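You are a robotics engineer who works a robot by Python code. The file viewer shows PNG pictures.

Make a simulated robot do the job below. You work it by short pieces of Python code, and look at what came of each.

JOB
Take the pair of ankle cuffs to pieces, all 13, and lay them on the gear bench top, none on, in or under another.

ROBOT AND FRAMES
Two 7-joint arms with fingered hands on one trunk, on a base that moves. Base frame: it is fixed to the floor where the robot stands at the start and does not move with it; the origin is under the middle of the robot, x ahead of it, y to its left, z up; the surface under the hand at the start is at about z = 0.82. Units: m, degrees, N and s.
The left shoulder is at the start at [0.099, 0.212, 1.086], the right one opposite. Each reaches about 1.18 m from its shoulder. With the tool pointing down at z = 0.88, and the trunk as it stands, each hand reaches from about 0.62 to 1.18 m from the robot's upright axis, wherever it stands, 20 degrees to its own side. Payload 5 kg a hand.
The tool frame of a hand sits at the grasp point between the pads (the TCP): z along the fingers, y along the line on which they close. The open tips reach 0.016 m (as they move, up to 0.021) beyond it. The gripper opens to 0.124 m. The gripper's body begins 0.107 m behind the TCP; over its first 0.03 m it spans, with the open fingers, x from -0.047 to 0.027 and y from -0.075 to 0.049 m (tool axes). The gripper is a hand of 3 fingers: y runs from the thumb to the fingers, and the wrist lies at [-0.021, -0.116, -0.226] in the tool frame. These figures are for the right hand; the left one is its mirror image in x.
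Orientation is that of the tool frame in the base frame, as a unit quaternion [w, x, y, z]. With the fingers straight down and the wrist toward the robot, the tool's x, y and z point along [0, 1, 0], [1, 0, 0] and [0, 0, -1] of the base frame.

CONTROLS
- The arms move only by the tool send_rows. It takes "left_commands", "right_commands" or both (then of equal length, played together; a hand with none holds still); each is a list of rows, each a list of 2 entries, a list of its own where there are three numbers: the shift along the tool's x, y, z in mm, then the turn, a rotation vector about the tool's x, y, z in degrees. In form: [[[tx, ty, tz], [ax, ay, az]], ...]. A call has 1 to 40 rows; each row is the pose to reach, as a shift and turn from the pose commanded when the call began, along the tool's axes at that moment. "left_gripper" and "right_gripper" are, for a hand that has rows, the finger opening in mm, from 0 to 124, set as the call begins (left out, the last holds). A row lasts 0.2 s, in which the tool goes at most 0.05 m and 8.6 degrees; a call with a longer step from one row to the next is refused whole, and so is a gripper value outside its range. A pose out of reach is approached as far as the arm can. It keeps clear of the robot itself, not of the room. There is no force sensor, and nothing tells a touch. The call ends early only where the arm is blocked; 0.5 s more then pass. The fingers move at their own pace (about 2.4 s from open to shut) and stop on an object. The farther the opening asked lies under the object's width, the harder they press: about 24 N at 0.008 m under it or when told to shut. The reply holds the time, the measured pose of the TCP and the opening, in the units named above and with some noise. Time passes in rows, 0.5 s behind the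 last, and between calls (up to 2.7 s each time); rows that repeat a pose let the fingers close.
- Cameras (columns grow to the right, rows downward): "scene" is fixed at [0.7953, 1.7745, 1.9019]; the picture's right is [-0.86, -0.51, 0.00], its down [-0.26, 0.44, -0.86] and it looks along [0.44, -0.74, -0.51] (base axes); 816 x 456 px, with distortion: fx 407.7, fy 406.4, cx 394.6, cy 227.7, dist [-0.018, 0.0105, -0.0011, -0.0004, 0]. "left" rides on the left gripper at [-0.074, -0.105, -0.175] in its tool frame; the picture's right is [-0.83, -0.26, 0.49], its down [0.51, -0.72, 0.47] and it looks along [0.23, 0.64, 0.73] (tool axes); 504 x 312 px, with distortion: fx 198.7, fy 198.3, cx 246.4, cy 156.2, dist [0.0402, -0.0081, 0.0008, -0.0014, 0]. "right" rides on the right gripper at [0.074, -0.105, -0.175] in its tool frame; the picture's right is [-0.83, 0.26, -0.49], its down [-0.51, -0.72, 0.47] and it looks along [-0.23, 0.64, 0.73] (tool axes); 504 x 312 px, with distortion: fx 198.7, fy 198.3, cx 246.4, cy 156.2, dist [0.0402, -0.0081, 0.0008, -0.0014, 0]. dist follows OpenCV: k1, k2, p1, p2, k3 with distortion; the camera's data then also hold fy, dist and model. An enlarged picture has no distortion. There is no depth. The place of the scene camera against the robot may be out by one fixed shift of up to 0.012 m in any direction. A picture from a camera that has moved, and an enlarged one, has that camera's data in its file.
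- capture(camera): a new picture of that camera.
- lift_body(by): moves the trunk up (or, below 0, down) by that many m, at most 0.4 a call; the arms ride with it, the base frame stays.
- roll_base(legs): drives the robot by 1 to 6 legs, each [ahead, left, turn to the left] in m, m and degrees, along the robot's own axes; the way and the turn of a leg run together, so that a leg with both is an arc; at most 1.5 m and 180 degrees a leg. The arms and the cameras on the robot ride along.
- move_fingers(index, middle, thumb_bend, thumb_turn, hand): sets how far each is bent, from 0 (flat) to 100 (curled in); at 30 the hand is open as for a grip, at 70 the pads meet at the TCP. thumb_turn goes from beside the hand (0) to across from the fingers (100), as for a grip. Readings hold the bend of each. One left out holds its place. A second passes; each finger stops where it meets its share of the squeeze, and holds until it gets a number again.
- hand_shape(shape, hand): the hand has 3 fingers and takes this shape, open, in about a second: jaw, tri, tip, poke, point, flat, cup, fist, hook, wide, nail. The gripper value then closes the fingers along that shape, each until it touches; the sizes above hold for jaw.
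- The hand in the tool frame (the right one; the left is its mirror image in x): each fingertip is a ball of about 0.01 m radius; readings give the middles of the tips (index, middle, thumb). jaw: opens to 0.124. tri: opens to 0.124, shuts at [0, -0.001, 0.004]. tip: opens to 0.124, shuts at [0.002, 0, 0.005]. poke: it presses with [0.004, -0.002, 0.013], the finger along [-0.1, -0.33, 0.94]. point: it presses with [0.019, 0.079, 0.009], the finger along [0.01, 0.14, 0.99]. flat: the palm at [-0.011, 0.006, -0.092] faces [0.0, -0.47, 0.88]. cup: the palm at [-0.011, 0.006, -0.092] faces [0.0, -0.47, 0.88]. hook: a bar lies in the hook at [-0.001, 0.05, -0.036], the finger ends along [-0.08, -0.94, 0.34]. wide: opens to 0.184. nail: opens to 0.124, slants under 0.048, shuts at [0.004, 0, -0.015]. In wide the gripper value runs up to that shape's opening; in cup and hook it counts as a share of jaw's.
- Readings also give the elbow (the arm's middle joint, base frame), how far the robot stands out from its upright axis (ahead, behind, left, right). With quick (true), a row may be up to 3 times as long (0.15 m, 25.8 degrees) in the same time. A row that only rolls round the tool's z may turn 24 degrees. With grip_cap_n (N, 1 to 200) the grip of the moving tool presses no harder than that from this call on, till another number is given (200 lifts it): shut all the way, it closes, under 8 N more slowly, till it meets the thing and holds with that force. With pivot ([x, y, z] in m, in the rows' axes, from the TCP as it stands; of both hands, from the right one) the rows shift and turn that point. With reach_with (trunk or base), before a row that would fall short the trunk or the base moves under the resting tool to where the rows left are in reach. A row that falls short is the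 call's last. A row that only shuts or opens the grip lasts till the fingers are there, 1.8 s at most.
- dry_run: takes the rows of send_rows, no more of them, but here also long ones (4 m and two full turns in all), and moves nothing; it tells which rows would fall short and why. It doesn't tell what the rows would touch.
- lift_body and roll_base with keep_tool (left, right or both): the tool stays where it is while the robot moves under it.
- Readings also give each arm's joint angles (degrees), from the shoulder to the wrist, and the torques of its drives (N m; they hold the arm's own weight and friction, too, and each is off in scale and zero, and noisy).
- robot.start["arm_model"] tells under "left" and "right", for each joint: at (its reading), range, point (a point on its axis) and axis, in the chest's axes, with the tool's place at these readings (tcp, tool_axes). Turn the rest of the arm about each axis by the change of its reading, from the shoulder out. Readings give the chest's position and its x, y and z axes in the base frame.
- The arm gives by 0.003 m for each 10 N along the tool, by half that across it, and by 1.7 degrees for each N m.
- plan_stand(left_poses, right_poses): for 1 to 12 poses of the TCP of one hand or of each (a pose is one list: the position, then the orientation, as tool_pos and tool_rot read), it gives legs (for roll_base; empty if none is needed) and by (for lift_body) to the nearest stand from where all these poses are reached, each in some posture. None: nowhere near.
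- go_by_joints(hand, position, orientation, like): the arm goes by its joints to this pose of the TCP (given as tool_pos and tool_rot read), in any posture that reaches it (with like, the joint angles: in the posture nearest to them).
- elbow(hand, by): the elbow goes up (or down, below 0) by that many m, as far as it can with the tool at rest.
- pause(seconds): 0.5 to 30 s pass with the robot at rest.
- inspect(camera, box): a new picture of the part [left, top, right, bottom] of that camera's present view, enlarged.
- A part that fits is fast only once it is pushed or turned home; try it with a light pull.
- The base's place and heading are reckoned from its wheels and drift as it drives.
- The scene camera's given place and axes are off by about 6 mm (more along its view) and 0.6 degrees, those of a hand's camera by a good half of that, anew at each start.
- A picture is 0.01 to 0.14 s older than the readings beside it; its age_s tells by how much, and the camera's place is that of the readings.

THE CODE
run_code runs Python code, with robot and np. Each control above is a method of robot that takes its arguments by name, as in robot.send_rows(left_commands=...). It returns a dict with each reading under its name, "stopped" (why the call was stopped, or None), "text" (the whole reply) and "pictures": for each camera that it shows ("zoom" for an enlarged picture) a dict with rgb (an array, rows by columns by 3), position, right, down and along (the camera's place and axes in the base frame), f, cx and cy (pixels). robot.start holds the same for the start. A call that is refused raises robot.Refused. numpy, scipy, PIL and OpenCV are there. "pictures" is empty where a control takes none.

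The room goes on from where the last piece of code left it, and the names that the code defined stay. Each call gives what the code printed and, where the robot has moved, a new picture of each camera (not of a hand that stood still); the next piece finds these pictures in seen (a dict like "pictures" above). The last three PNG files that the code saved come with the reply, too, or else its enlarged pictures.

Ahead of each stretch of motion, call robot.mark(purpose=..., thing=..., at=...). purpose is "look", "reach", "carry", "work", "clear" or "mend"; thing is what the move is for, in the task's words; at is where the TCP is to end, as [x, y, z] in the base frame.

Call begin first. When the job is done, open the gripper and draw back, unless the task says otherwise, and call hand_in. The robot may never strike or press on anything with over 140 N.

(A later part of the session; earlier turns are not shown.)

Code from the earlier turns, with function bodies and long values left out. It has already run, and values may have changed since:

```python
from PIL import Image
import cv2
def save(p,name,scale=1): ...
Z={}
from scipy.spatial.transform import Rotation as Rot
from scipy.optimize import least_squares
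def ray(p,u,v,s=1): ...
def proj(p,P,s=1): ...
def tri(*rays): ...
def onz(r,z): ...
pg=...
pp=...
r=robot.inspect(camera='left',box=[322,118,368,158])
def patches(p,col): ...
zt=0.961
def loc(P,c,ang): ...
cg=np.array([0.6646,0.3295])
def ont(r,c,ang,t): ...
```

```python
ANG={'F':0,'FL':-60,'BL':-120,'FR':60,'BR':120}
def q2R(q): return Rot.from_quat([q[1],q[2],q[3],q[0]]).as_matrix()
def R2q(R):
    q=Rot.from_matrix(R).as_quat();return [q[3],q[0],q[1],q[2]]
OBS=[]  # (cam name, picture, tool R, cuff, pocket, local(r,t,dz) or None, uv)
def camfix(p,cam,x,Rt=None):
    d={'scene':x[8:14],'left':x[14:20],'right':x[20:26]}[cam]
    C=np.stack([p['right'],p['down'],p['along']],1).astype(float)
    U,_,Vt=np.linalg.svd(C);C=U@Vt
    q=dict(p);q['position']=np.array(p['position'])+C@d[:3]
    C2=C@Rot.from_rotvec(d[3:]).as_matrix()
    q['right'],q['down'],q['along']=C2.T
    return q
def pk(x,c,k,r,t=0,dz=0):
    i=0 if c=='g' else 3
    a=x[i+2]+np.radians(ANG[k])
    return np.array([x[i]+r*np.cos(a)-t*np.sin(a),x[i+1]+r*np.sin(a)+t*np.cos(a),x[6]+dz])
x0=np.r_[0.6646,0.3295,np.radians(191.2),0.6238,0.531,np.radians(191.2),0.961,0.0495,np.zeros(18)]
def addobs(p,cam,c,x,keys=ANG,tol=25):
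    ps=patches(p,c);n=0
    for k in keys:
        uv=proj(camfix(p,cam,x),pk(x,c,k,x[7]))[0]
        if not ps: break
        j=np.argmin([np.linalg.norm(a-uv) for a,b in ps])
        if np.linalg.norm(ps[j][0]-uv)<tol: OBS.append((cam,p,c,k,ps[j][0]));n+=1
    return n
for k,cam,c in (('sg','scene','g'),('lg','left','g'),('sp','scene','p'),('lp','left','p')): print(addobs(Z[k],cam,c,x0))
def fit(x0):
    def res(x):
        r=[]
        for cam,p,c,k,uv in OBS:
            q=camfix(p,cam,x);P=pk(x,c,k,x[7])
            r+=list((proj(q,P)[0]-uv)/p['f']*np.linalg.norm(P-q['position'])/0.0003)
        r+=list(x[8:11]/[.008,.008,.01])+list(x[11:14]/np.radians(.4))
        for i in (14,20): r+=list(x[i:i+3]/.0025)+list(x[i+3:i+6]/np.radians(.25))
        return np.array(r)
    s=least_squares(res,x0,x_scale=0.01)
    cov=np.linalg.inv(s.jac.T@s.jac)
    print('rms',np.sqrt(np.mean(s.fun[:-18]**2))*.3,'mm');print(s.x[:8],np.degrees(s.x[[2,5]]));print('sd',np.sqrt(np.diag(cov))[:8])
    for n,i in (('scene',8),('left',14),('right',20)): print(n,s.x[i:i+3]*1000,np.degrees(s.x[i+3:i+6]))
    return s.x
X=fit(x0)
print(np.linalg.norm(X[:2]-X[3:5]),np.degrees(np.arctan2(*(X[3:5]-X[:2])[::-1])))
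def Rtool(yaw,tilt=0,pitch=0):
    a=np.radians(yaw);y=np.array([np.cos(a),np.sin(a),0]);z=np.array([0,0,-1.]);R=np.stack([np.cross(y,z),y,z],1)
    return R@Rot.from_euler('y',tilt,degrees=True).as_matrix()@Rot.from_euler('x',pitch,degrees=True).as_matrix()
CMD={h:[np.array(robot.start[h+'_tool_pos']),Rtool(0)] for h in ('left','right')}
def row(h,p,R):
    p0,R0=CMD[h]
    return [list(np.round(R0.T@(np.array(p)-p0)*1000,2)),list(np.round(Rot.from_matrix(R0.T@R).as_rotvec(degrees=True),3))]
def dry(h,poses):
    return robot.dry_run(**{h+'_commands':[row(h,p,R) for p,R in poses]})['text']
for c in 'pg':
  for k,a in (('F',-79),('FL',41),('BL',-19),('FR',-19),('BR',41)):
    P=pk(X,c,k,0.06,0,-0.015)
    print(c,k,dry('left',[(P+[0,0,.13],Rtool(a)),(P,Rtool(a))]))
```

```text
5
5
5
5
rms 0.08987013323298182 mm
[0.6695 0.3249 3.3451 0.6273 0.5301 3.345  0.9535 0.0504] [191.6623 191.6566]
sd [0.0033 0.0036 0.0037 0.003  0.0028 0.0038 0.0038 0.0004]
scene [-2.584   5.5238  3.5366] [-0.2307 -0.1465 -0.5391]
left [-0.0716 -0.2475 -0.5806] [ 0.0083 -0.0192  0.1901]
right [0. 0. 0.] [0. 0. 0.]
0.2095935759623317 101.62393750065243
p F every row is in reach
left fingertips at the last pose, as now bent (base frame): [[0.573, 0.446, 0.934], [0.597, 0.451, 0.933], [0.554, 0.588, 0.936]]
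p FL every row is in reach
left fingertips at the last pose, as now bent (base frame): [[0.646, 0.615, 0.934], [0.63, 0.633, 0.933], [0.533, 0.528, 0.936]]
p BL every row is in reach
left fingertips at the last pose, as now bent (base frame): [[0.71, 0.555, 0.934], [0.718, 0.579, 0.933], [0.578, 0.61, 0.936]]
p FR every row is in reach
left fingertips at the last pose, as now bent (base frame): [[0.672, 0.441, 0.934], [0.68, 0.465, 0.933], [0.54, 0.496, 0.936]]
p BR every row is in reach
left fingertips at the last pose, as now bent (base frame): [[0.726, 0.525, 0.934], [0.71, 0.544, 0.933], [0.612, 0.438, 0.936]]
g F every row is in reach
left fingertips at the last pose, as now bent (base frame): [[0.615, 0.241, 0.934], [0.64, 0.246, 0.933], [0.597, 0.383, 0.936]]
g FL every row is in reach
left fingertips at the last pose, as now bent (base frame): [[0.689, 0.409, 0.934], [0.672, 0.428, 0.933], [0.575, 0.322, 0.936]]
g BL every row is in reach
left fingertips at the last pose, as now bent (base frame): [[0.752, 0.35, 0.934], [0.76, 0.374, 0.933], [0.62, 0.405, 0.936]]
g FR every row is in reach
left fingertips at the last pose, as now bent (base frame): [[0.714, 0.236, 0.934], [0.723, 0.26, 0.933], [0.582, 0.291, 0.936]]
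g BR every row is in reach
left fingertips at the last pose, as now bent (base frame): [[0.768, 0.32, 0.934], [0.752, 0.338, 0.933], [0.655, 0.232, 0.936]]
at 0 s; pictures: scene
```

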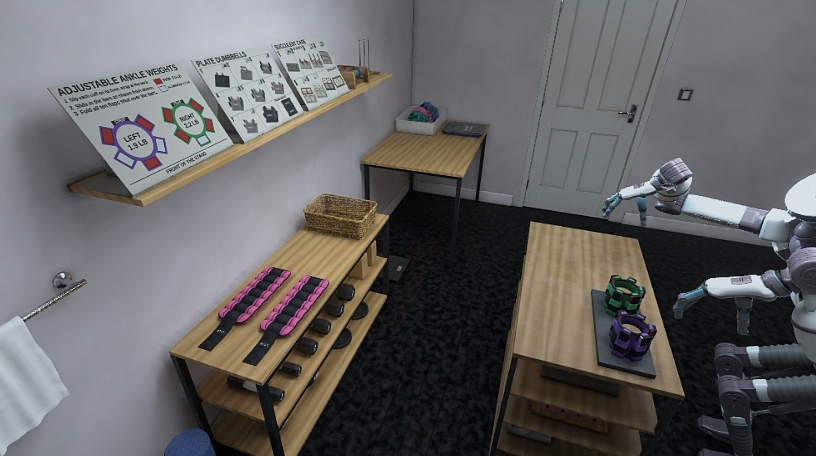

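```python
from scipy.spatial.transform import Slerp
from scipy.ndimage import gaussian_filter1d
LAST={}
def path(h,wps,v=0.035,w=7.5,smooth=0.6,ease=1.0,start=None):
    """wps: list of (pos,R[,v]); returns row poses along a corner-rounded path"""
    p0,R0=start if start is not None else CMD[h]
    P=[np.array(p0,float)];Rs=[R0];T=[0.]
    for wp in wps:
        p,R=np.array(wp[0],float),wp[1];vv=wp[2] if len(wp)>2 else v
        dt=max(np.linalg.norm(p-P[-1])/vv,Rot.from_matrix(Rs[-1].T@R).magnitude()/np.radians(w),1e-3)
        P.append(p);Rs.append(R);T.append(T[-1]+dt)
    P=np.array(P);T=np.array(T);sl=Slerp(T,Rot.from_matrix(np.array(Rs)))
    pad=ease*.5
    N=int(np.ceil(T[-1]+2*pad));sc=T[-1]/(N-2*pad) if N>2*pad else 1
    tt=np.arange(-40,N*10+41)/10.;ts=np.clip((tt-pad)*sc,0,T[-1])
    pp=np.stack([np.interp(ts,T,P[:,i]) for i in range(3)],1);qq=sl(ts).as_quat()
    for i in range(1,len(qq)):
        if qq[i]@qq[i-1]<0: qq[i]*=-1
    if smooth>0:
        pp=gaussian_filter1d(pp,smooth*10,axis=0,mode='nearest');qq=gaussian_filter1d(qq,smooth*10,axis=0,mode='nearest')
    out=[(pp[40+10*i],Rot.from_quat(qq[40+10*i]).as_matrix()) for i in range(1,N)]
    return out+[(P[-1],Rs[-1])]
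def status(r,h):
    p=np.array(r[h+'_tool_pos']);R=q2R(r[h+'_tool_rot'])
    print(h,'t',r['time_s'],'stop',r['stopped'],'pos',p,'err mm',np.round((p-CMD[h][0])*1000,1),'rot err',np.round(Rot.from_matrix(CMD[h][1].T@R).as_rotvec(degrees=True),1),'open',r[h+'_opening'],'q',r[h+'_joint angles'])
def send(h,poses,grip=None,cap=None,quiet=False,**kw):
    assert len(poses)<=40,len(poses)
    a={h+'_commands':[row(h,p,R) for p,R in poses]}
    if grip is not None: a[h+'_gripper']=grip
    if cap is not None: a['grip_cap_n']=cap
    r=robot.send_rows(**a,**kw)
    CMD[h]=[np.array(poses[-1][0],float),poses[-1][1]]
    LAST['r']=r
    if not quiet: status(r,h)
    if r['stopped']:
        print(r['text']);CMD[h]=[np.array(r[h+'_tool_pos']),q2R(r[h+'_tool_rot'])]
        raise RuntimeError('stopped')
    return r
def zoomat(cam,P,half,name=None,scale=2.5,pic=None):
    p=pic or robot.capture(camera=cam)['pictures'][cam]
    q=camfix(p,cam,X);uv=proj(q,P)[0]
    d=(np.array(P)-q['position'])@q['along'];hh=half/d*p['f'];H,W=p['rgb'].shape[:2]
    hw=hh*W/H
    box=[max(0,uv[0]-hw),max(0,uv[1]-hh),min(W,uv[0]+hw),min(H,uv[1]+hh)]
    z=robot.inspect(camera=cam,box=[int(round(b)) for b in box])['pictures']['zoom']
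    if name: save(z,name,scale)
    return z
tgt=pk(X,'p','BL',0.064,0,0.075)
robot.mark(purpose='reach',thing='back-left flap of the purple cuff',at=list(pk(X,'p','BL',0.064,0,-0.015)))
r=robot.hand_shape(shape='tip',hand='left');print(r['text'])
r=send('left',path('left',[(tgt,Rtool(-18.3))],v=0.03),grip=44)
print(r['text'])
```

```text
time_s: 0.9
left_tool_pos: [0.4815, 0.6467, 1.1354]
left_tool_rot: [0.0, 0.707, 0.707, 0.0]
left_opening: 0.1188
left_shape: tip
left_bend: [32.0, 90.0, 30.0, 97.0]
left_fingertips: [[-0.001, 0.0668, 0.0034], [0.0132, -0.0042, -0.0507], [0.0009, -0.072, 0.0024]]
left_joint angles: [28.8, 76.3, 60.5, 108.7, 85.4, -107.6, 7.0]
left_joint torques: [9.55, 37.35, 13.94, 0.73, -0.21, 1.16, 0.26]
left_elbow: [0.1066, 0.6842, 1.001]
right_tool_pos: [0.7315, 0.0191, 1.0754]
right_tool_rot: [-0.001, 0.708, 0.707, 0.0]
right_opening: 0.1238
right_shape: jaw
right_bend: [30.0, 30.0, 30.0, 97.0]
right_fingertips: [[0.0095, 0.0711, 0.0038], [-0.0166, 0.072, 0.0056], [-0.0003, -0.0721, 0.0021]]
right_joint angles: [118.0, 21.1, -52.3, 108.3, 52.1, -115.2, 64.1]
right_joint torques: [43.67, 0.68, 11.18, 0.98, -0.94, 0.68, 0.26]
right_elbow: [0.5532, -0.3615, 1.0439]
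trunk travel left (down, up): [-0.275, 0.288]
robot x, y, heading: [0.0026, 0.0003, -0.1]
stands out: [0.828, 0.297, 0.773, 0.445]
chest position: [0.0832, 0.0, 1.0983]
chest axes: [[0.8074, 0.0, -0.59], [0.0, 1.0, 0.0], [0.59, 0.0, 0.8074]]
left t 3.0 stop None pos [0.6458 0.5914 1.0293] err mm [-1.6  0.5  0.8] rot err [ 0.2 -0.  -0.1] open 0.044 q [21.4, 89.9, 35.6, 100.2, 98.4, -73.9, -7.1]
time_s: 3.0
left_tool_pos: [0.6458, 0.5914, 1.0293]
left_tool_rot: [-0.001, 0.81, 0.586, -0.001]
left_opening: 0.044
left_shape: tip
left_bend: [55.0, 93.0, 56.0, 100.0]
left_fingertips: [[0.0, 0.0322, 0.0052], [0.0129, -0.0039, -0.0566], [0.0007, -0.0333, 0.0041]]
left_joint angles: [21.4, 89.9, 35.6, 100.2, 98.4, -73.9, -7.1]
left_joint torques: [17.31, 34.54, 20.23, -0.13, 0.12, 1.08, 0.34]
left_elbow: [0.1315, 0.6919, 1.0986]
right_tool_pos: [0.7315, 0.0192, 1.0754]
right_tool_rot: [-0.001, 0.708, 0.707, 0.0]
right_opening: 0.1238
right_shape: jaw
right_bend: [30.0, 30.0, 30.0, 97.0]
right_fingertips: [[0.0095, 0.0711, 0.0038], [-0.0166, 0.072, 0.0056], [-0.0003, -0.0721, 0.0021]]
right_joint angles: [118.0, 21.1, -52.3, 108.3, 52.1, -115.2, 64.1]
right_joint torques: [41.1, -0.74, 11.17, 0.82, -0.98, 0.95, 0.13]
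right_elbow: [0.5532, -0.3615, 1.0439]
left joints allow a turn about the tool's z of: [150.0, -200.0]
trunk travel left (down, up): [-0.275, 0.288]
robot x, y, heading: [0.0026, 0.0003, -0.1]
stands out: [0.828, 0.297, 0.775, 0.445]
chest position: [0.0832, 0.0, 1.0983]
chest axes: [[0.8074, 0.0001, -0.59], [-0.0001, 1.0, 0.0], [0.59, 0.0, 0.8074]]
at 3 s; pictures: scene, left
```

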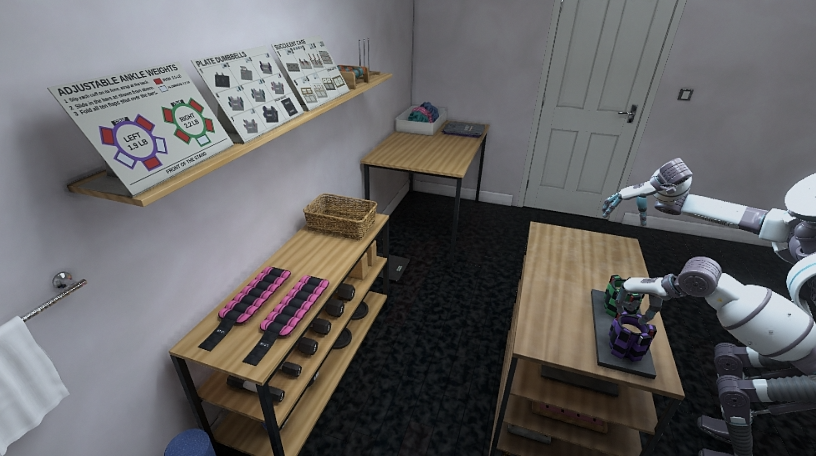

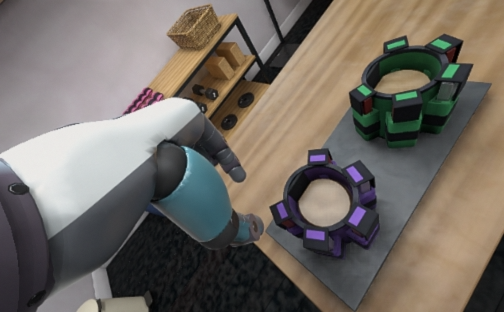

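```python
def cc(c,z=None):
    i=0 if c=='g' else 3
    return np.array([X[i],X[i+1],X[6] if z is None else z])
z1=zoomat('left',cc('p'),0.075,'a.png');z2=zoomat('left',cc('g'),0.06,'b.png')
print(addobs(z1,'left','p',X),addobs(z2,'left','g',X))
X=fit(X)
print(np.linalg.norm(X[:2]-X[3:5]))
z3=zoomat('scene',CMD['left'][0]+[0,0,0.0],0.11,'c.png',1.8)
Z['l1p']=z1;Z['l1g']=z2;Z['s1']=z3
```

```text
5 5
rms 0.9104875108017205 mm
[0.6609 0.3205 3.3393 0.6205 0.5244 3.3284 0.9547 0.0501] [191.3281 190.706 ]
sd [0.001  0.0012 0.003  0.0013 0.0013 0.0031 0.0026 0.0001]
scene [ 3.307  -0.6907 16.1518] [-0.2918  0.2246 -0.1994]
left [ 5.9796  0.8228 -5.2083] [-0.0072  0.05    0.3856]
right [0. 0. 0.] [0. 0. 0.]
0.20784434007491787
at 3 s; pictures: a.png, b.png, c.png
```

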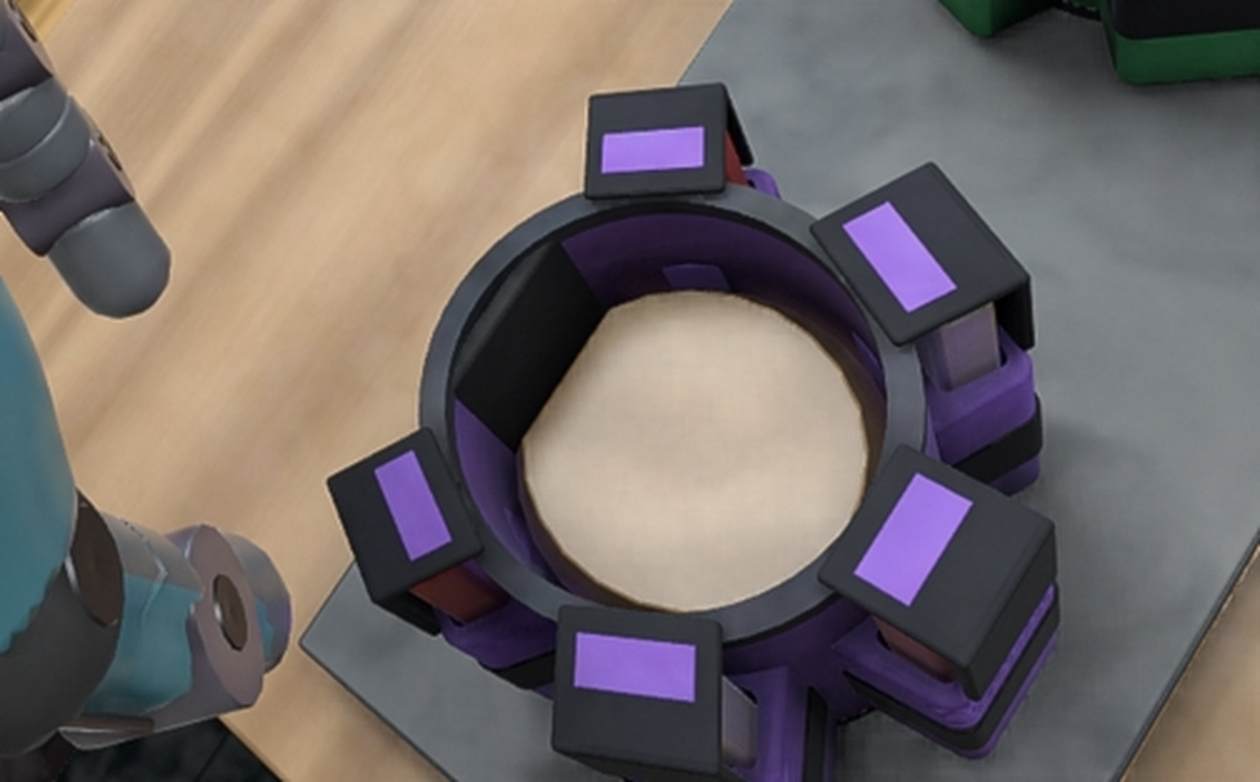

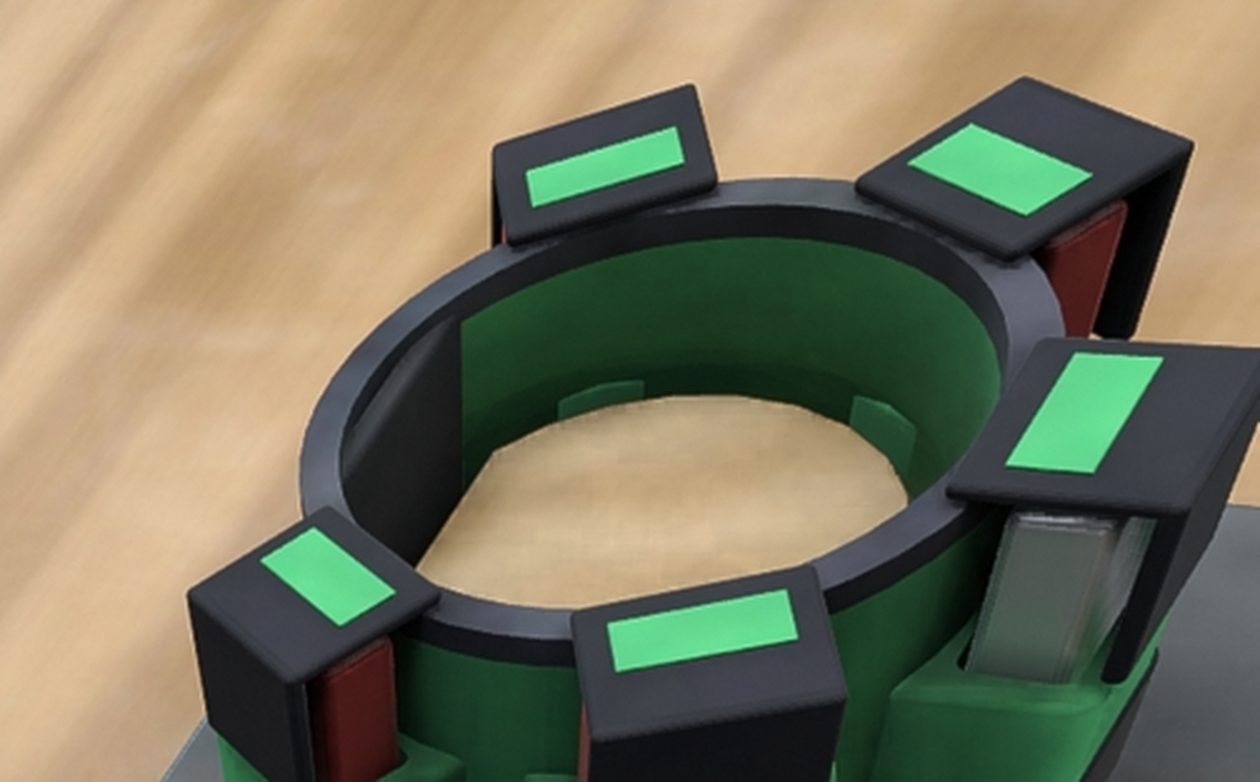

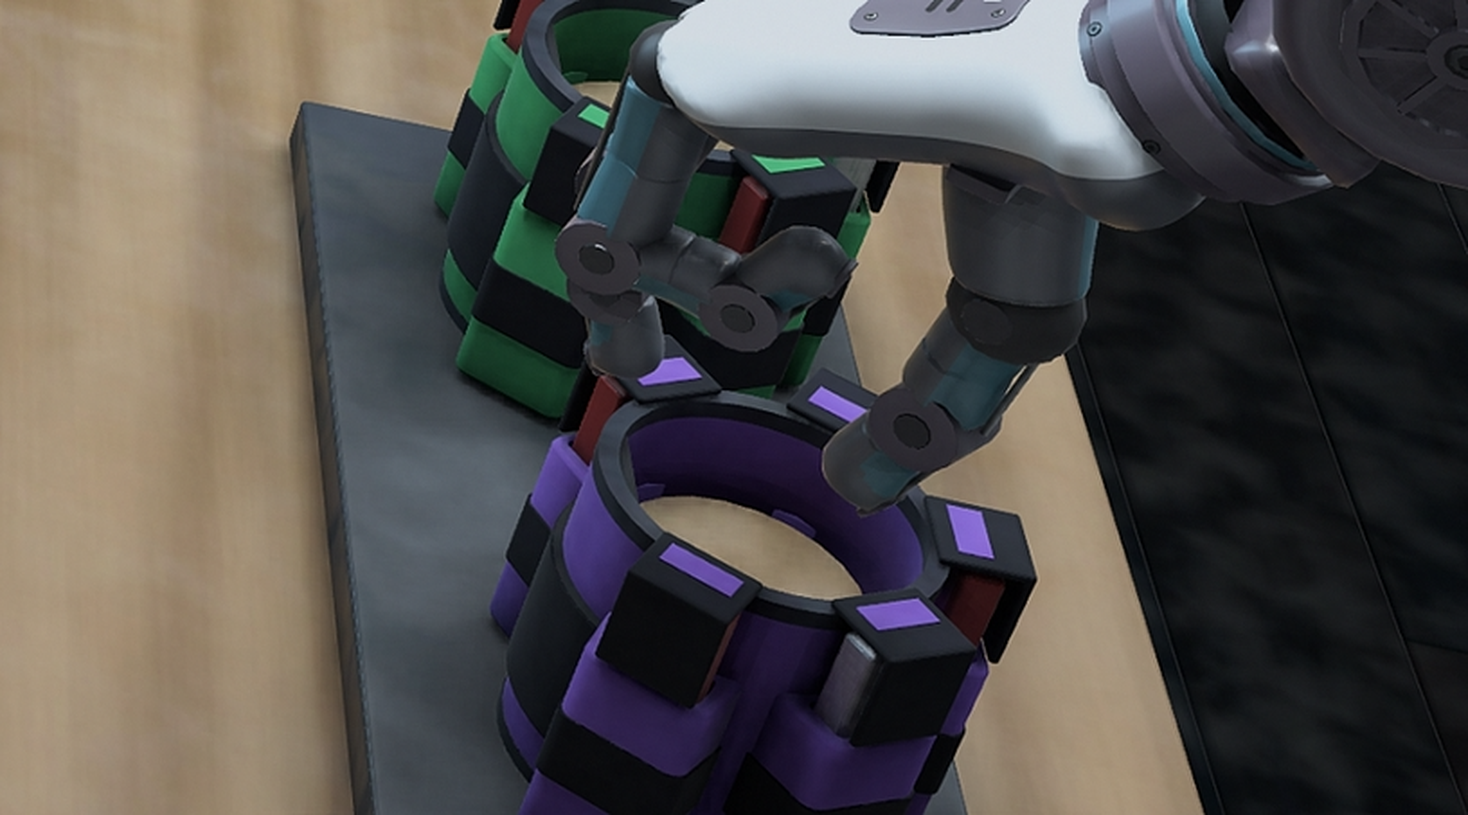

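```python
for cam,p,c,k,uv in OBS:
    q=camfix(p,cam,X);P=pk(X,c,k,X[7])
    print(cam,c,k,np.round((proj(q,P)[0]-uv)/p['f']*np.linalg.norm(P-q['position'])*1000,2))
print({k:v for k,v in z1.items() if k!='rgb'});print({k:v for k,v in z2.items() if k!='rgb'})
print({k:v for k,v in seen['left'].items() if k!='rgb'})
r=robot.capture(camera='left');print(r['text']);print({k:v for k,v in r['pictures']['left'].items() if k!='rgb'})
```

```text
scene g F [-0.08 -0.22]
scene g FL [0.14 0.04]
scene g BL [0.03 0.31]
scene g FR [-0.23 -0.15]
scene g BR [-0.14  0.1 ]
left g F [0.15 0.49]
left g FL [-0.38  0.27]
left g BL [0.2  0.01]
left g FR [0.44 0.3 ]
left g BR [0.3  0.16]
scene p F [0.07 0.03]
scene p FL [-0.41 -0.04]
scene p BL [-0.52 -0.23]
scene p FR [0.5  0.13]
scene p BR [0.65 0.03]
left p F [-0.69  0.03]
left p FL [-0.77 -0.65]
left p BL [-0.04 -1.08]
left p FR [0.04 0.08]
left p BR [ 0.57 -0.37]
left p F [-0.21 -1.06]
left p FL [-0.64 -1.58]
left p BL [0.77 6.07]
left p FR [ 0.26 -0.93]
left p BR [ 0.67 -0.91]
left g F [-0.03 -0.34]
left g FL [-0.24 -0.25]
left g BL [ 0.11 -0.27]
left g FR [-0.31 -0.14]
left g BR [-0.15  0.29]
{'position': array([0.524 , 0.5535, 1.2058]), 'right': array([-0.5098, -0.7053, -0.4926]), 'down': array([-0.5248,  0.7086, -0.4717]), 'along': array([ 0.6818,  0.0181, -0.7313]), 'f': 538.8, 'cx': 68.7, 'cy': 54.9, 'age_s': 0.093}
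{'position': array([0.524 , 0.5535, 1.2058]), 'right': array([-0.5098, -0.7053, -0.4926]), 'down': array([-0.5248,  0.7086, -0.4717]), 'along': array([ 0.6818,  0.0181, -0.7313]), 'f': 737.7, 'cx': -301.1, 'cy': 472.2, 'age_s': 0.093}
{'position': array([0.524 , 0.5535, 1.2058]), 'right': array([-0.5098, -0.7053, -0.4926]), 'down': array([-0.5248,  0.7086, -0.4717]), 'along': array([ 0.6818,  0.0181, -0.7313]), 'f': 198.7, 'cx': 246.4, 'cy': 156.2, 'fy': 198.3, 'dist': array([ 0.0402, -0.0081,  0.0008, -0.0014,  0.    ]), 'model': 'radial', 'age_s': 0.093}
taken
{'position': array([0.524 , 0.5535, 1.2058]), 'right': array([-0.5098, -0.7053, -0.4926]), 'down': array([-0.5248,  0.7086, -0.4717]), 'along': array([ 0.6818,  0.0181, -0.7313]), 'f': 198.7, 'cx': 246.4, 'cy': 156.2, 'fy': 198.3, 'dist': array([ 0.0402, -0.0081,  0.0008, -0.0014,  0.    ]), 'model': 'radial', 'age_s': 0.093}
at 3 s; pictures: none, as the robot has not moved
```

```python
def patches(p,col):
    im=p['rgb'].astype(float)
    R,G,B=im[...,0],im[...,1],im[...,2]
    ch=G if col=='g' else B
    m=((G>140)&(G-R>45)&(G-B>20)) if col=='g' else ((B>160)&(B-G>45)&(R>95))
    n,lab,st,cen=cv2.connectedComponentsWithStats(m.astype(np.uint8))
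    out=[]
    for i in range(1,n):
        if st[i,4]<60: continue
        mm=(lab==i);lv=np.median(ch[mm])
        if lv<170: continue
        d=cv2.dilate(mm.astype(np.uint8),np.ones((5,5),np.uint8))>0
        w=np.clip((ch-80)/(lv-90),0,1)*d
        yy,xx=np.nonzero(d)
        out.append((np.array([(w[yy,xx]*xx).sum(),(w[yy,xx]*yy).sum()])/w.sum(),st[i,4]))
    return out
OBS=[]
for k,cam,c in (('sg','scene','g'),('lg','left','g'),('sp','scene','p'),('lp','left','p'),('l1p','left','p'),('l1g','left','g')): print(addobs(Z[k],cam,c,X),end=' ')
X=fit(x0);print(np.linalg.norm(X[:2]-X[3:5]))
from PIL import ImageDraw
def box_edges(c,k,r0,r1,t,z0,z1):
    V=[pk(X,c,k,r,tt,z) for r in (r0,r1) for tt in (-t,t) for z in (z0,z1)]
    return [(V[i],V[j]) for i in range(8) for j in range(i+1,8) if bin(i^j).count('1')==1]
def overlay(p,cam,edges,name,s=2.5,pts=()):
    im=Image.fromarray(p['rgb']).resize((int(p['rgb'].shape[1]*s),int(p['rgb'].shape[0]*s)),Image.LANCZOS);d=ImageDraw.Draw(im);q=camfix(p,cam,X)
    for col,E in edges:
        for a,b in E:
            uv=proj(q,np.array([a,b]),s);d.line([tuple(uv[0]),tuple(uv[1])],fill=col,width=1)
    for P,rad in pts:
        uv=proj(q,P,s)[0];rr=rad/((P-q['position'])@q['along'])*q['f']*s
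        d.ellipse([uv[0]-rr,uv[1]-rr,uv[0]+rr,uv[1]+rr],outline='red')
    im.save(name)
def model(c,keys=ANG):
    return [('yellow',sum([box_edges(c,k,0.042,0.066,0.014,-0.030,0) for k in keys],[])),('cyan',sum([box_edges(c,k,0.048,0.060,0.011,-0.036,-0.005) for k in keys],[]))]
def tips(r,h):
    R=q2R(r[h+'_tool_rot']);return [(np.array(r[h+'_tool_pos'])+R@np.array(t),0.01) for t in r[h+'_fingertips']]
overlay(Z['l1p'],'left',model('p'),'a.png',3,tips(LAST['r'],'left'))
overlay(Z['lg1'],'left',model('g',['F']),'b.png',3)
overlay(Z['s1'],'scene',model('p'),'c.png',2,tips(LAST['r'],'left'))
```

```text
5 5 5 5 5 5 rms 0.15098654607263468 mm
[0.6629 0.3227 3.3396 0.6219 0.5264 3.34   0.9567 0.05  ] [191.3454 191.3686]
sd [0.001  0.0012 0.003  0.0013 0.0013 0.0031 0.0025 0.0001]
scene [ 5.597   2.6321 16.0494] [-0.253   0.0846 -0.3999]
left [ 3.6755  0.4023 -3.7544] [0.1135 0.0244 0.3449]
right [0. 0. 0.] [0. 0. 0.]
0.20777848344928251
at 3 s; pictures: a.png, b.png, c.png
```

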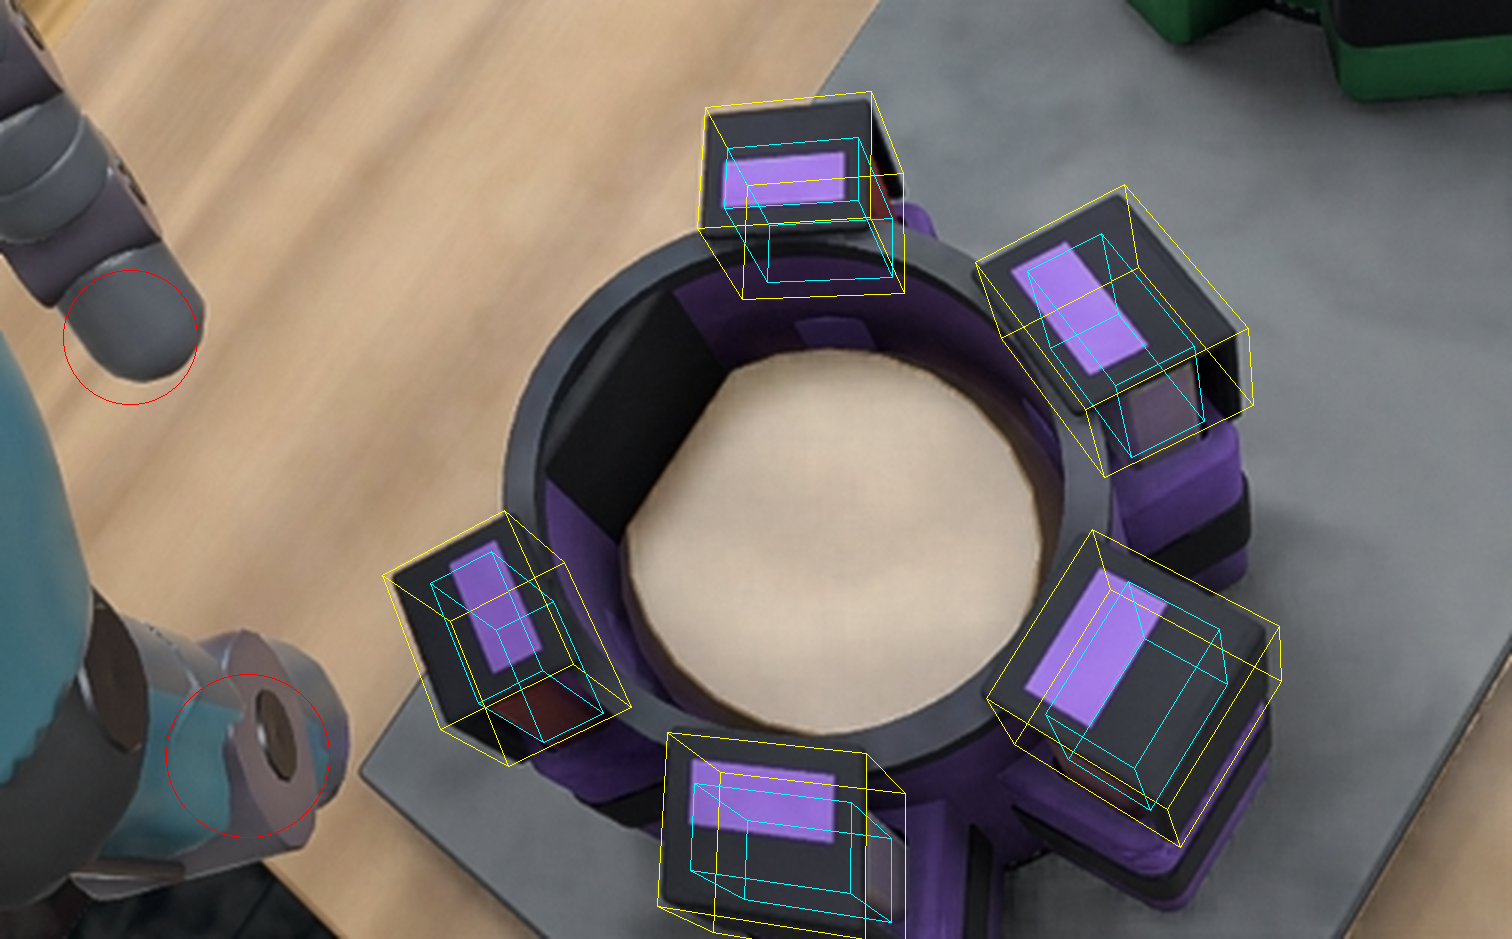

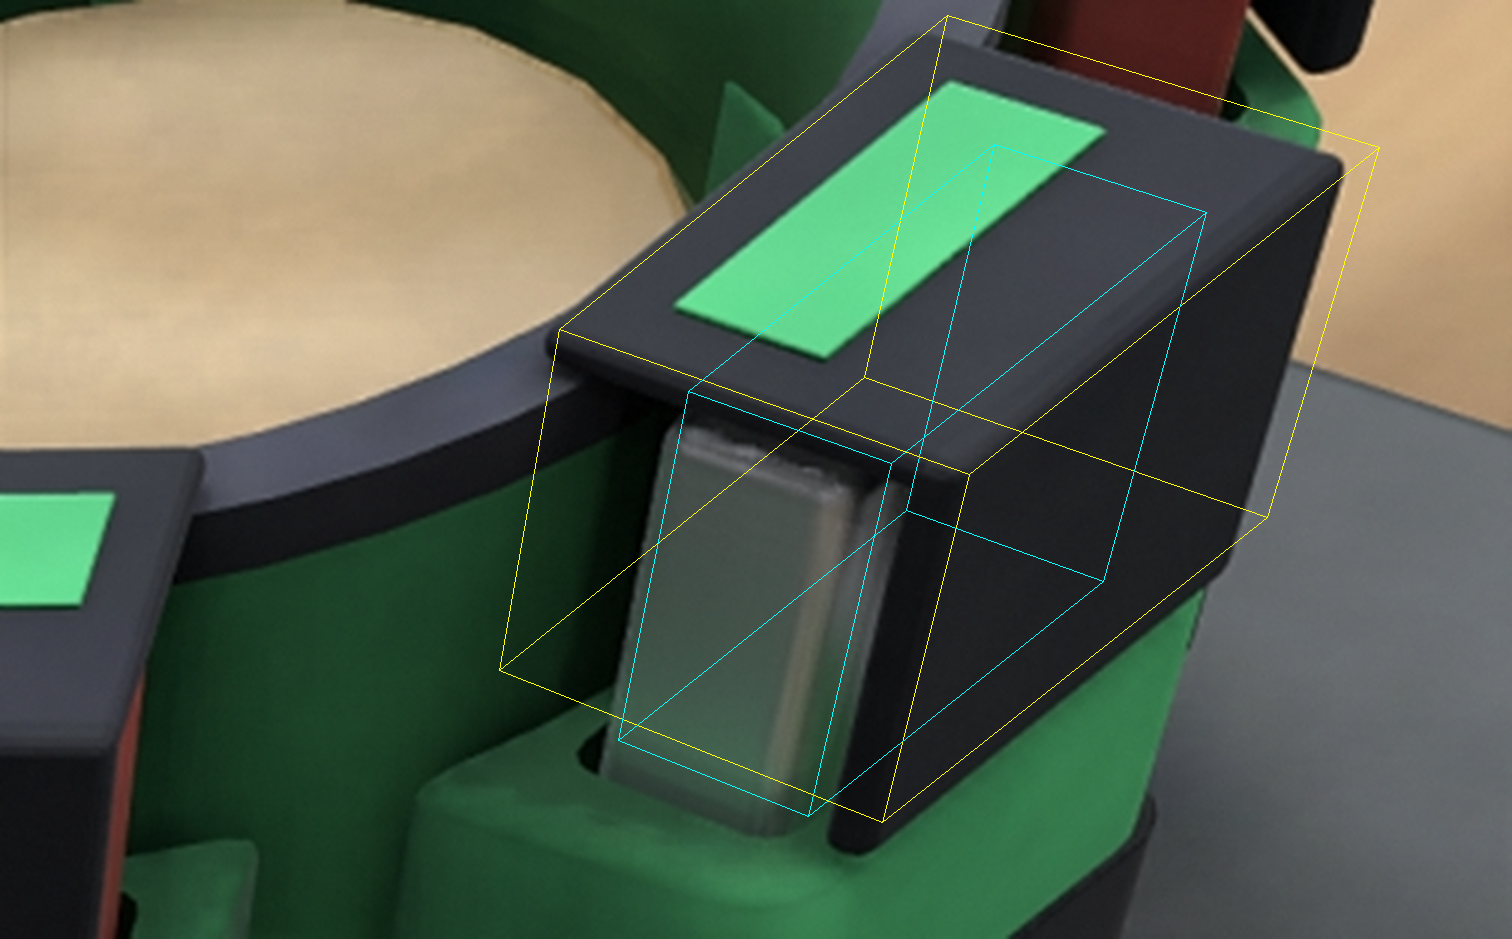

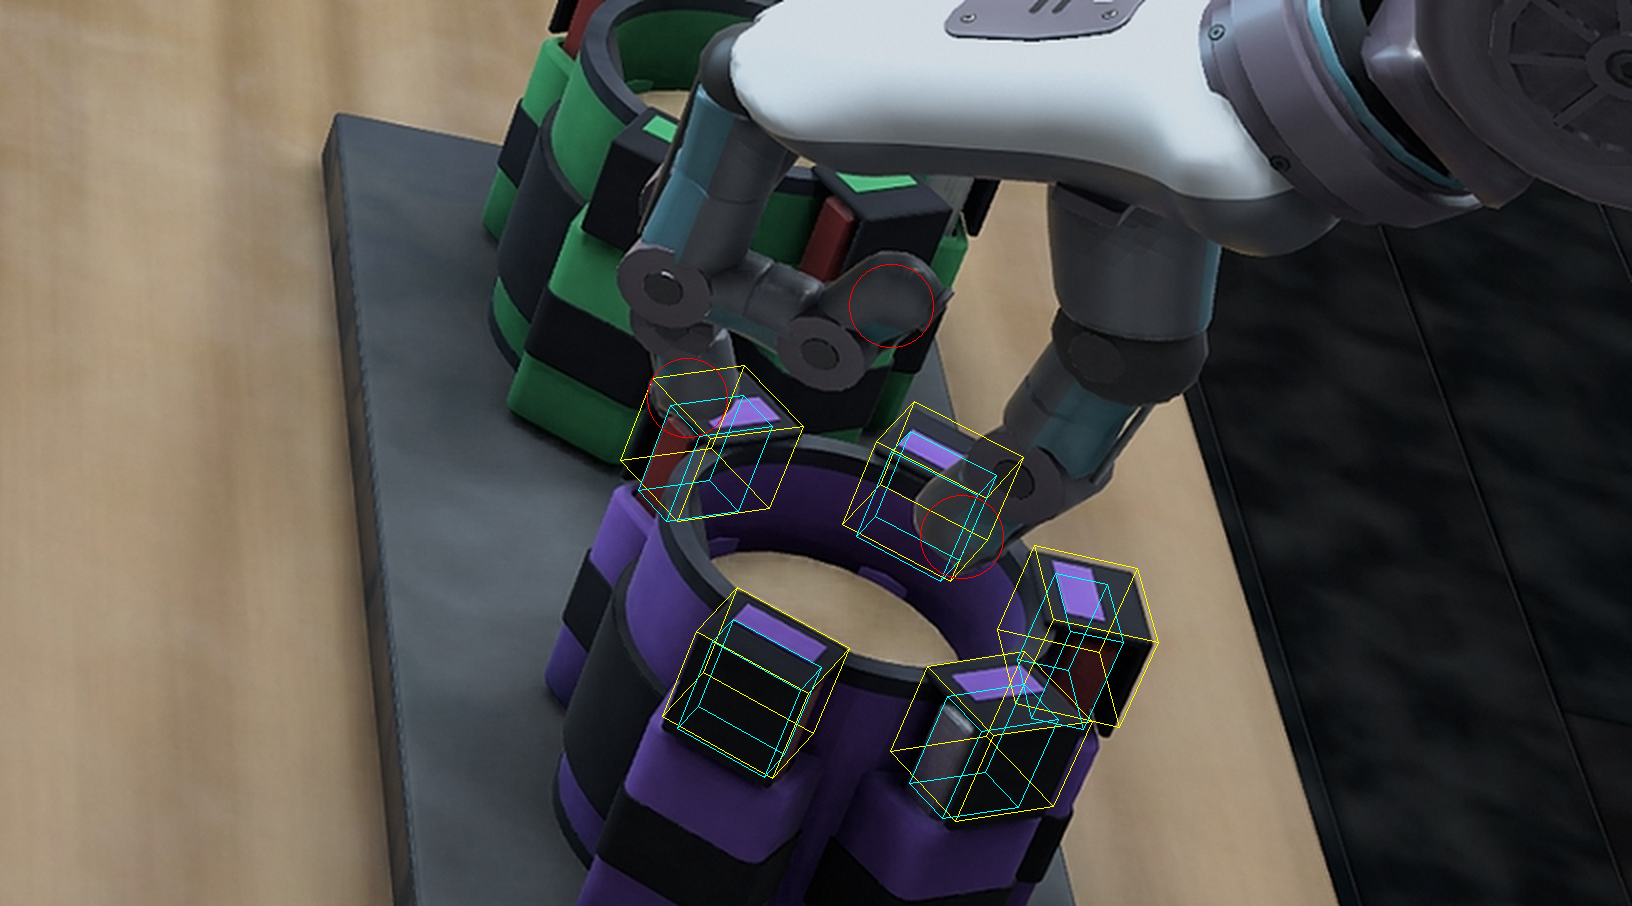

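```python
def camR(p): return np.stack([p['right'],p['down'],p['along']],1)
CT={}
for h in ('left','right'):
    p=robot.start['pictures'][h];R=q2R(robot.start[h+'_tool_rot']);t=np.array(robot.start[h+'_tool_pos'])
    CT[h]=(R.T@(p['position']-t),R.T@camR(p));print(CT[h][0])
def tool_from_cam(p,h):
    R=camR(p)@CT[h][1].T;return p['position']-R@CT[h][0],R
tp,tR=tool_from_cam(Z['l1p'],'left');print(tp,CMD['left'][0],LAST['r']['left_tool_pos'])
ft=[tp+tR@np.array(t) for t in LAST['r']['left_fingertips']]
def us(u,v,s): return np.array([(u+.5)/s-.5,(v+.5)/s-.5])
FIX=[('left',Z['l1p'],ft[0],us(139,319,3),0.001),('left',Z['l1p'],ft[2],us(270,728,3),0.0015),
     ('scene',Z['s1'],ft[0],us(691,388,2),0.001),('scene',Z['s1'],ft[2],us(957,525,2),0.001),('scene',Z['s1'],ft[1],us(893,295,2),0.001)]
def fit(x0):
    def res(x):
        r=[]
        for cam,p,c,k,uv in OBS:
            q=camfix(p,cam,x);P=pk(x,c,k,x[7])
            r+=list((proj(q,P)[0]-uv)/p['f']*np.linalg.norm(P-q['position'])/0.0005)
        for cam,p,P,uv,sg in FIX:
            q=camfix(p,cam,x)
            r+=list((proj(q,P)[0]-uv)/p['f']*np.linalg.norm(P-q['position'])/sg)
        r+=list(x[8:11]/[.008,.008,.012])+list(x[11:14]/np.radians(.4))
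        for i in (14,20): r+=list(x[i:i+3]/.0025)+list(x[i+3:i+6]/np.radians(.25))
        return np.array(r)
    s=least_squares(res,x0,x_scale=0.01,loss='soft_l1',f_scale=2)
    cov=np.linalg.inv(s.jac.T@s.jac)
    n=2*len(OBS)
    print('rms',np.sqrt(np.mean(s.fun[:n]**2))*.5,'mm; fix',np.round(s.fun[n:-18],1));print(s.x[:8],np.degrees(s.x[[2,5]]));print('sd',np.sqrt(np.diag(cov))[:8])
    for n,i in (('scene',8),('left',14),('right',20)): print(n,s.x[i:i+3]*1000,np.degrees(s.x[i+3:i+6]))
    return s.x
X=fit(X);print(np.linalg.norm(X[:2]-X[3:5]))
sc=lambda k:camfix(Z[k],'scene',X); lc=lambda k:camfix(Z[k],'left',X)
print('stand BL top',*tri(ray(sc('sp'),251,605,1.5),ray(lc('lp'),340,626,3),ray(lc('l1p'),360,772,3)))
print('stand BL bottom',onz(ray(sc('sp'),238,649,1.5),0.82))
for z in (0.815,0.82,0.825): print('bench BL',z,onz(ray(sc('sb'),473,599,2),z))
```

```text
[-0.0744 -0.1046 -0.175 ]
[ 0.0737 -0.1033 -0.1754]
[0.647  0.5912 1.031 ] [0.6474 0.5909 1.0285] [0.6458, 0.5914, 1.0293]
rms 0.19639468757628423 mm; fix [ 0.2 -0.2 -1.   0.4 -0.7 -0.3  1.1  0.2 -0.3  0.3]
[0.6642 0.3242 3.3404 0.6227 0.529  3.3412 0.9569 0.0502] [191.3919 191.436 ]
sd [0.0007 0.001  0.0029 0.0005 0.0007 0.0032 0.0008 0.0002]
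scene [1.9249 1.7127 5.4154] [-0.2296 -0.025  -0.3688]
left [ 1.0277  2.0288 -4.4099] [0.1932 0.0007 0.2421]
right [0. 0. 0.] [0. 0. 0.]
0.20889396088020296
stand BL top [0.6869 0.6367 0.8432] [0.5, 1.0, 0.5]
stand BL bottom [0.6859 0.6318 0.82  ]
bench BL 0.815 [0.9449 0.7193 0.815 ]
bench BL 0.82 [0.9442 0.7242 0.82  ]
bench BL 0.825 [0.9435 0.729  0.825 ]
at 3 s; pictures: none, as the robot has not moved
```

```python
zb=zoomat('scene',np.array([0.944,0.724,0.82]),0.04,'a.png',1.2)
Z['sbc']=zb
sl=robot.start['pictures']['left']
im=Image.fromarray(sl['rgb']).crop((215,110,275,170)).resize((900,900),Image.LANCZOS);im.save('b.png')
def phi(c,k): return np.degrees(X[2 if c=='g' else 5])+ANG[k]
def wrap(a): return (a+180)%360-180
def grasp_R(c,k,side,lean):
    # side=+1: tool x outward; -1: tool x inward
    return Rtool(wrap(phi(c,k)-90*side),-side*lean)
for h,c,lst in (('left','p',(('BL',1),('FL',1),('F',-1),('FR',-1),('BR',-1))),('right','g',(('BL',1),('FL',1),('F',1),('FR',-1),('BR',-1))),('left','g',(('BL',1),('FL',1),('F',-1),('FR',-1),('BR',-1)))):
  for k,s in lst:
    P=pk(X,c,k,0.06,0,-0.017);R=grasp_R(c,k,s,35)
    print(h,c,k,dry(h,[(P+[0,0,.11],R),(P,R),(P+[0,0,.11],R)]).split('fingertips')[0][:400])
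```

```text
left p BL every row is in reach
left 
left p FL every row is in reach
left 
left p F every row is in reach
left 
left p FR every row is in reach
left 
left p BR every row is in reach
left 
right g BL right hand would fall short: row 1, 2, 3 (row 1: joint 2, 6 at its end (1 is at the shoulder); short by 0.06 m and 7.0 degrees; no clear posture reaches the last pose from here; it does with the base 0.0 m ahead and 0.1 to the left; it does with the tool turned by [28.0, -10.0, 0.0] degrees about the base axes; with reach_with the robot looks for a place from which the rows are in reach)
right 
right g FL every row is in reach
right 
right g F every row is in reach
right 
right g FR every row is in reach
right 
right g BR every row is in reach
right 
left g BL every row is in reach
left 
left g FL every row is in reach
left 
left g F every row is in reach
left 
left g FR every row is in reach
left 
left g BR every row is in reach
left
at 3 s; pictures: scene, a.png, b.png
```

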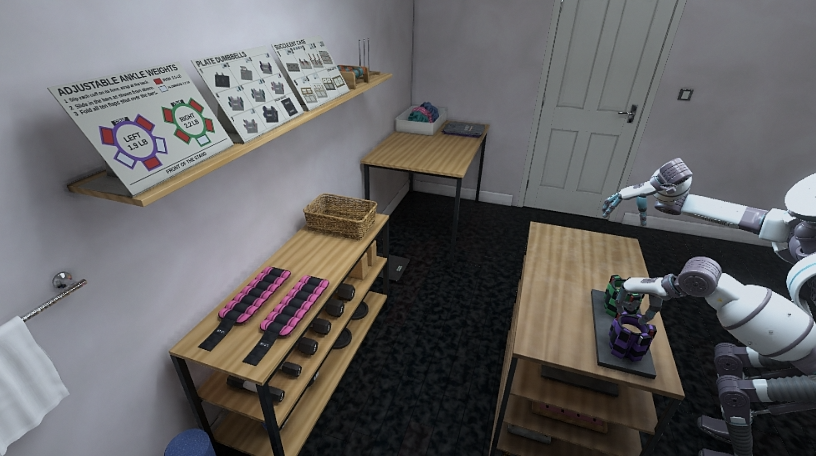

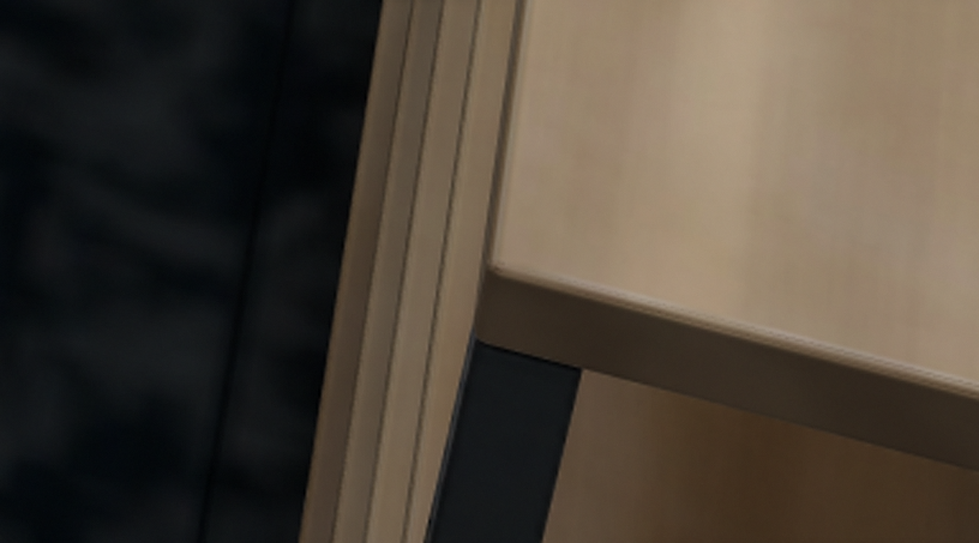

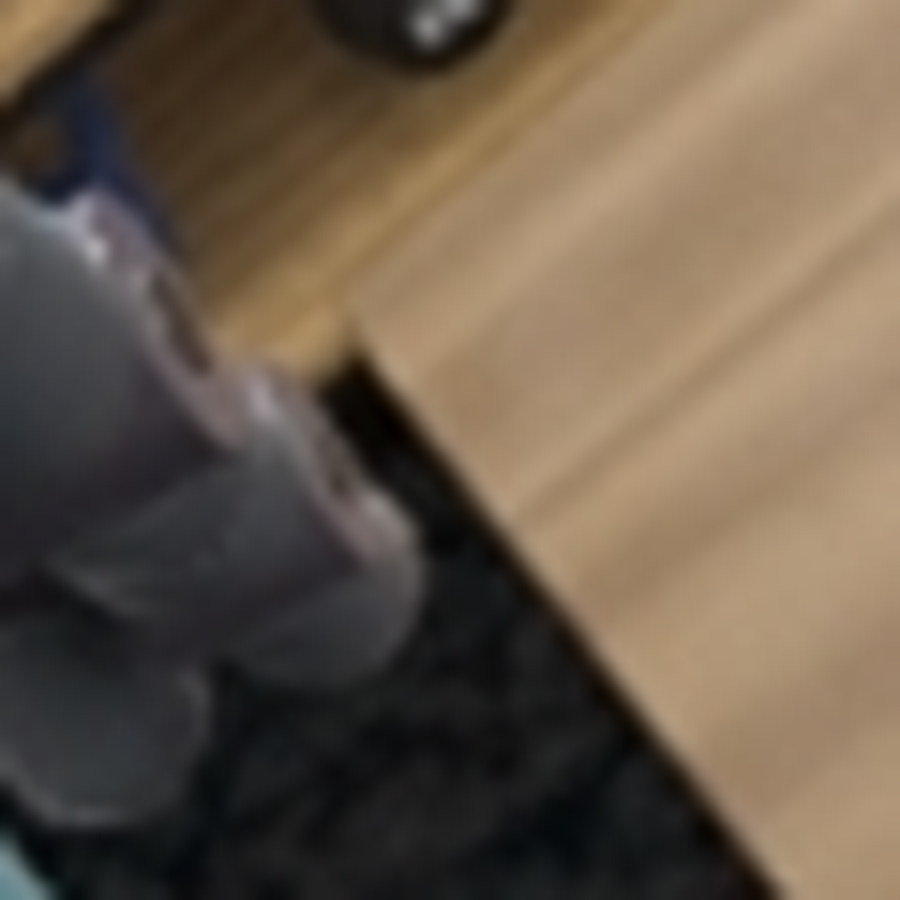

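```python
print('bench corner',*tri(ray(camfix(sl,'left',X),237.0,129.8),ray(sc('sbc'),488,264,1.2)))
BALL=np.array([0,0,0.0045])
def tcp_for(ball,R): return ball-R@BALL
HR,HZ=0.042,-0.0015
def lip_pt(c,k,th,s=0.0165,rad=0.022):
    a=np.radians(th);v=np.array([rad,-s])
    return pk(X,c,k,HR+v[0]*np.cos(a)-v[1]*np.sin(a),0,HZ+v[0]*np.sin(a)+v[1]*np.cos(a))
c,k='p','BL';R=grasp_R(c,k,1,35)
P=tcp_for(lip_pt(c,k,0),R)
r=send('left',path('left',[(P-R[:,2]*0.04,R),(P,R,0.018)],v=0.03),grip=42)
def look(P,half=0.05,c=None,keys=None):
    zl=zoomat('left',P,half);zs=zoomat('scene',P,half+0.02)
    tp,tR=tool_from_cam(zl,'left');print('tool from cam - cmd',np.round((tp-CMD['left'][0])*1000,1))
    ft=[(tp+tR@np.array(t),0.01) for t in LAST['r']['left_fingertips']]
    overlay(zl,'left',model(c,keys) if c else [],'a.png',2.5,ft if c else ())
    overlay(zs,'scene',model(c,keys) if c else [],'b.png',1.6,ft if c else ())
    return zl,zs
zl,zs=look(P,0.05,c,[k])
```

```text
bench corner [0.944  0.7239 0.8219] [0.4, 0.4]
left t 5.1 stop None pos [0.6421 0.5936 0.9425] err mm [-1.8  1.5 -0.1] rot err [-0.   0.2  0. ] open 0.0426 q [10.1, 92.4, 26.9, 83.2, 137.1, -69.6, -20.3]
tool from cam - cmd [-0.4  1.6 -1.7]
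at 5 s; pictures: scene, left, a.png, b.png
```

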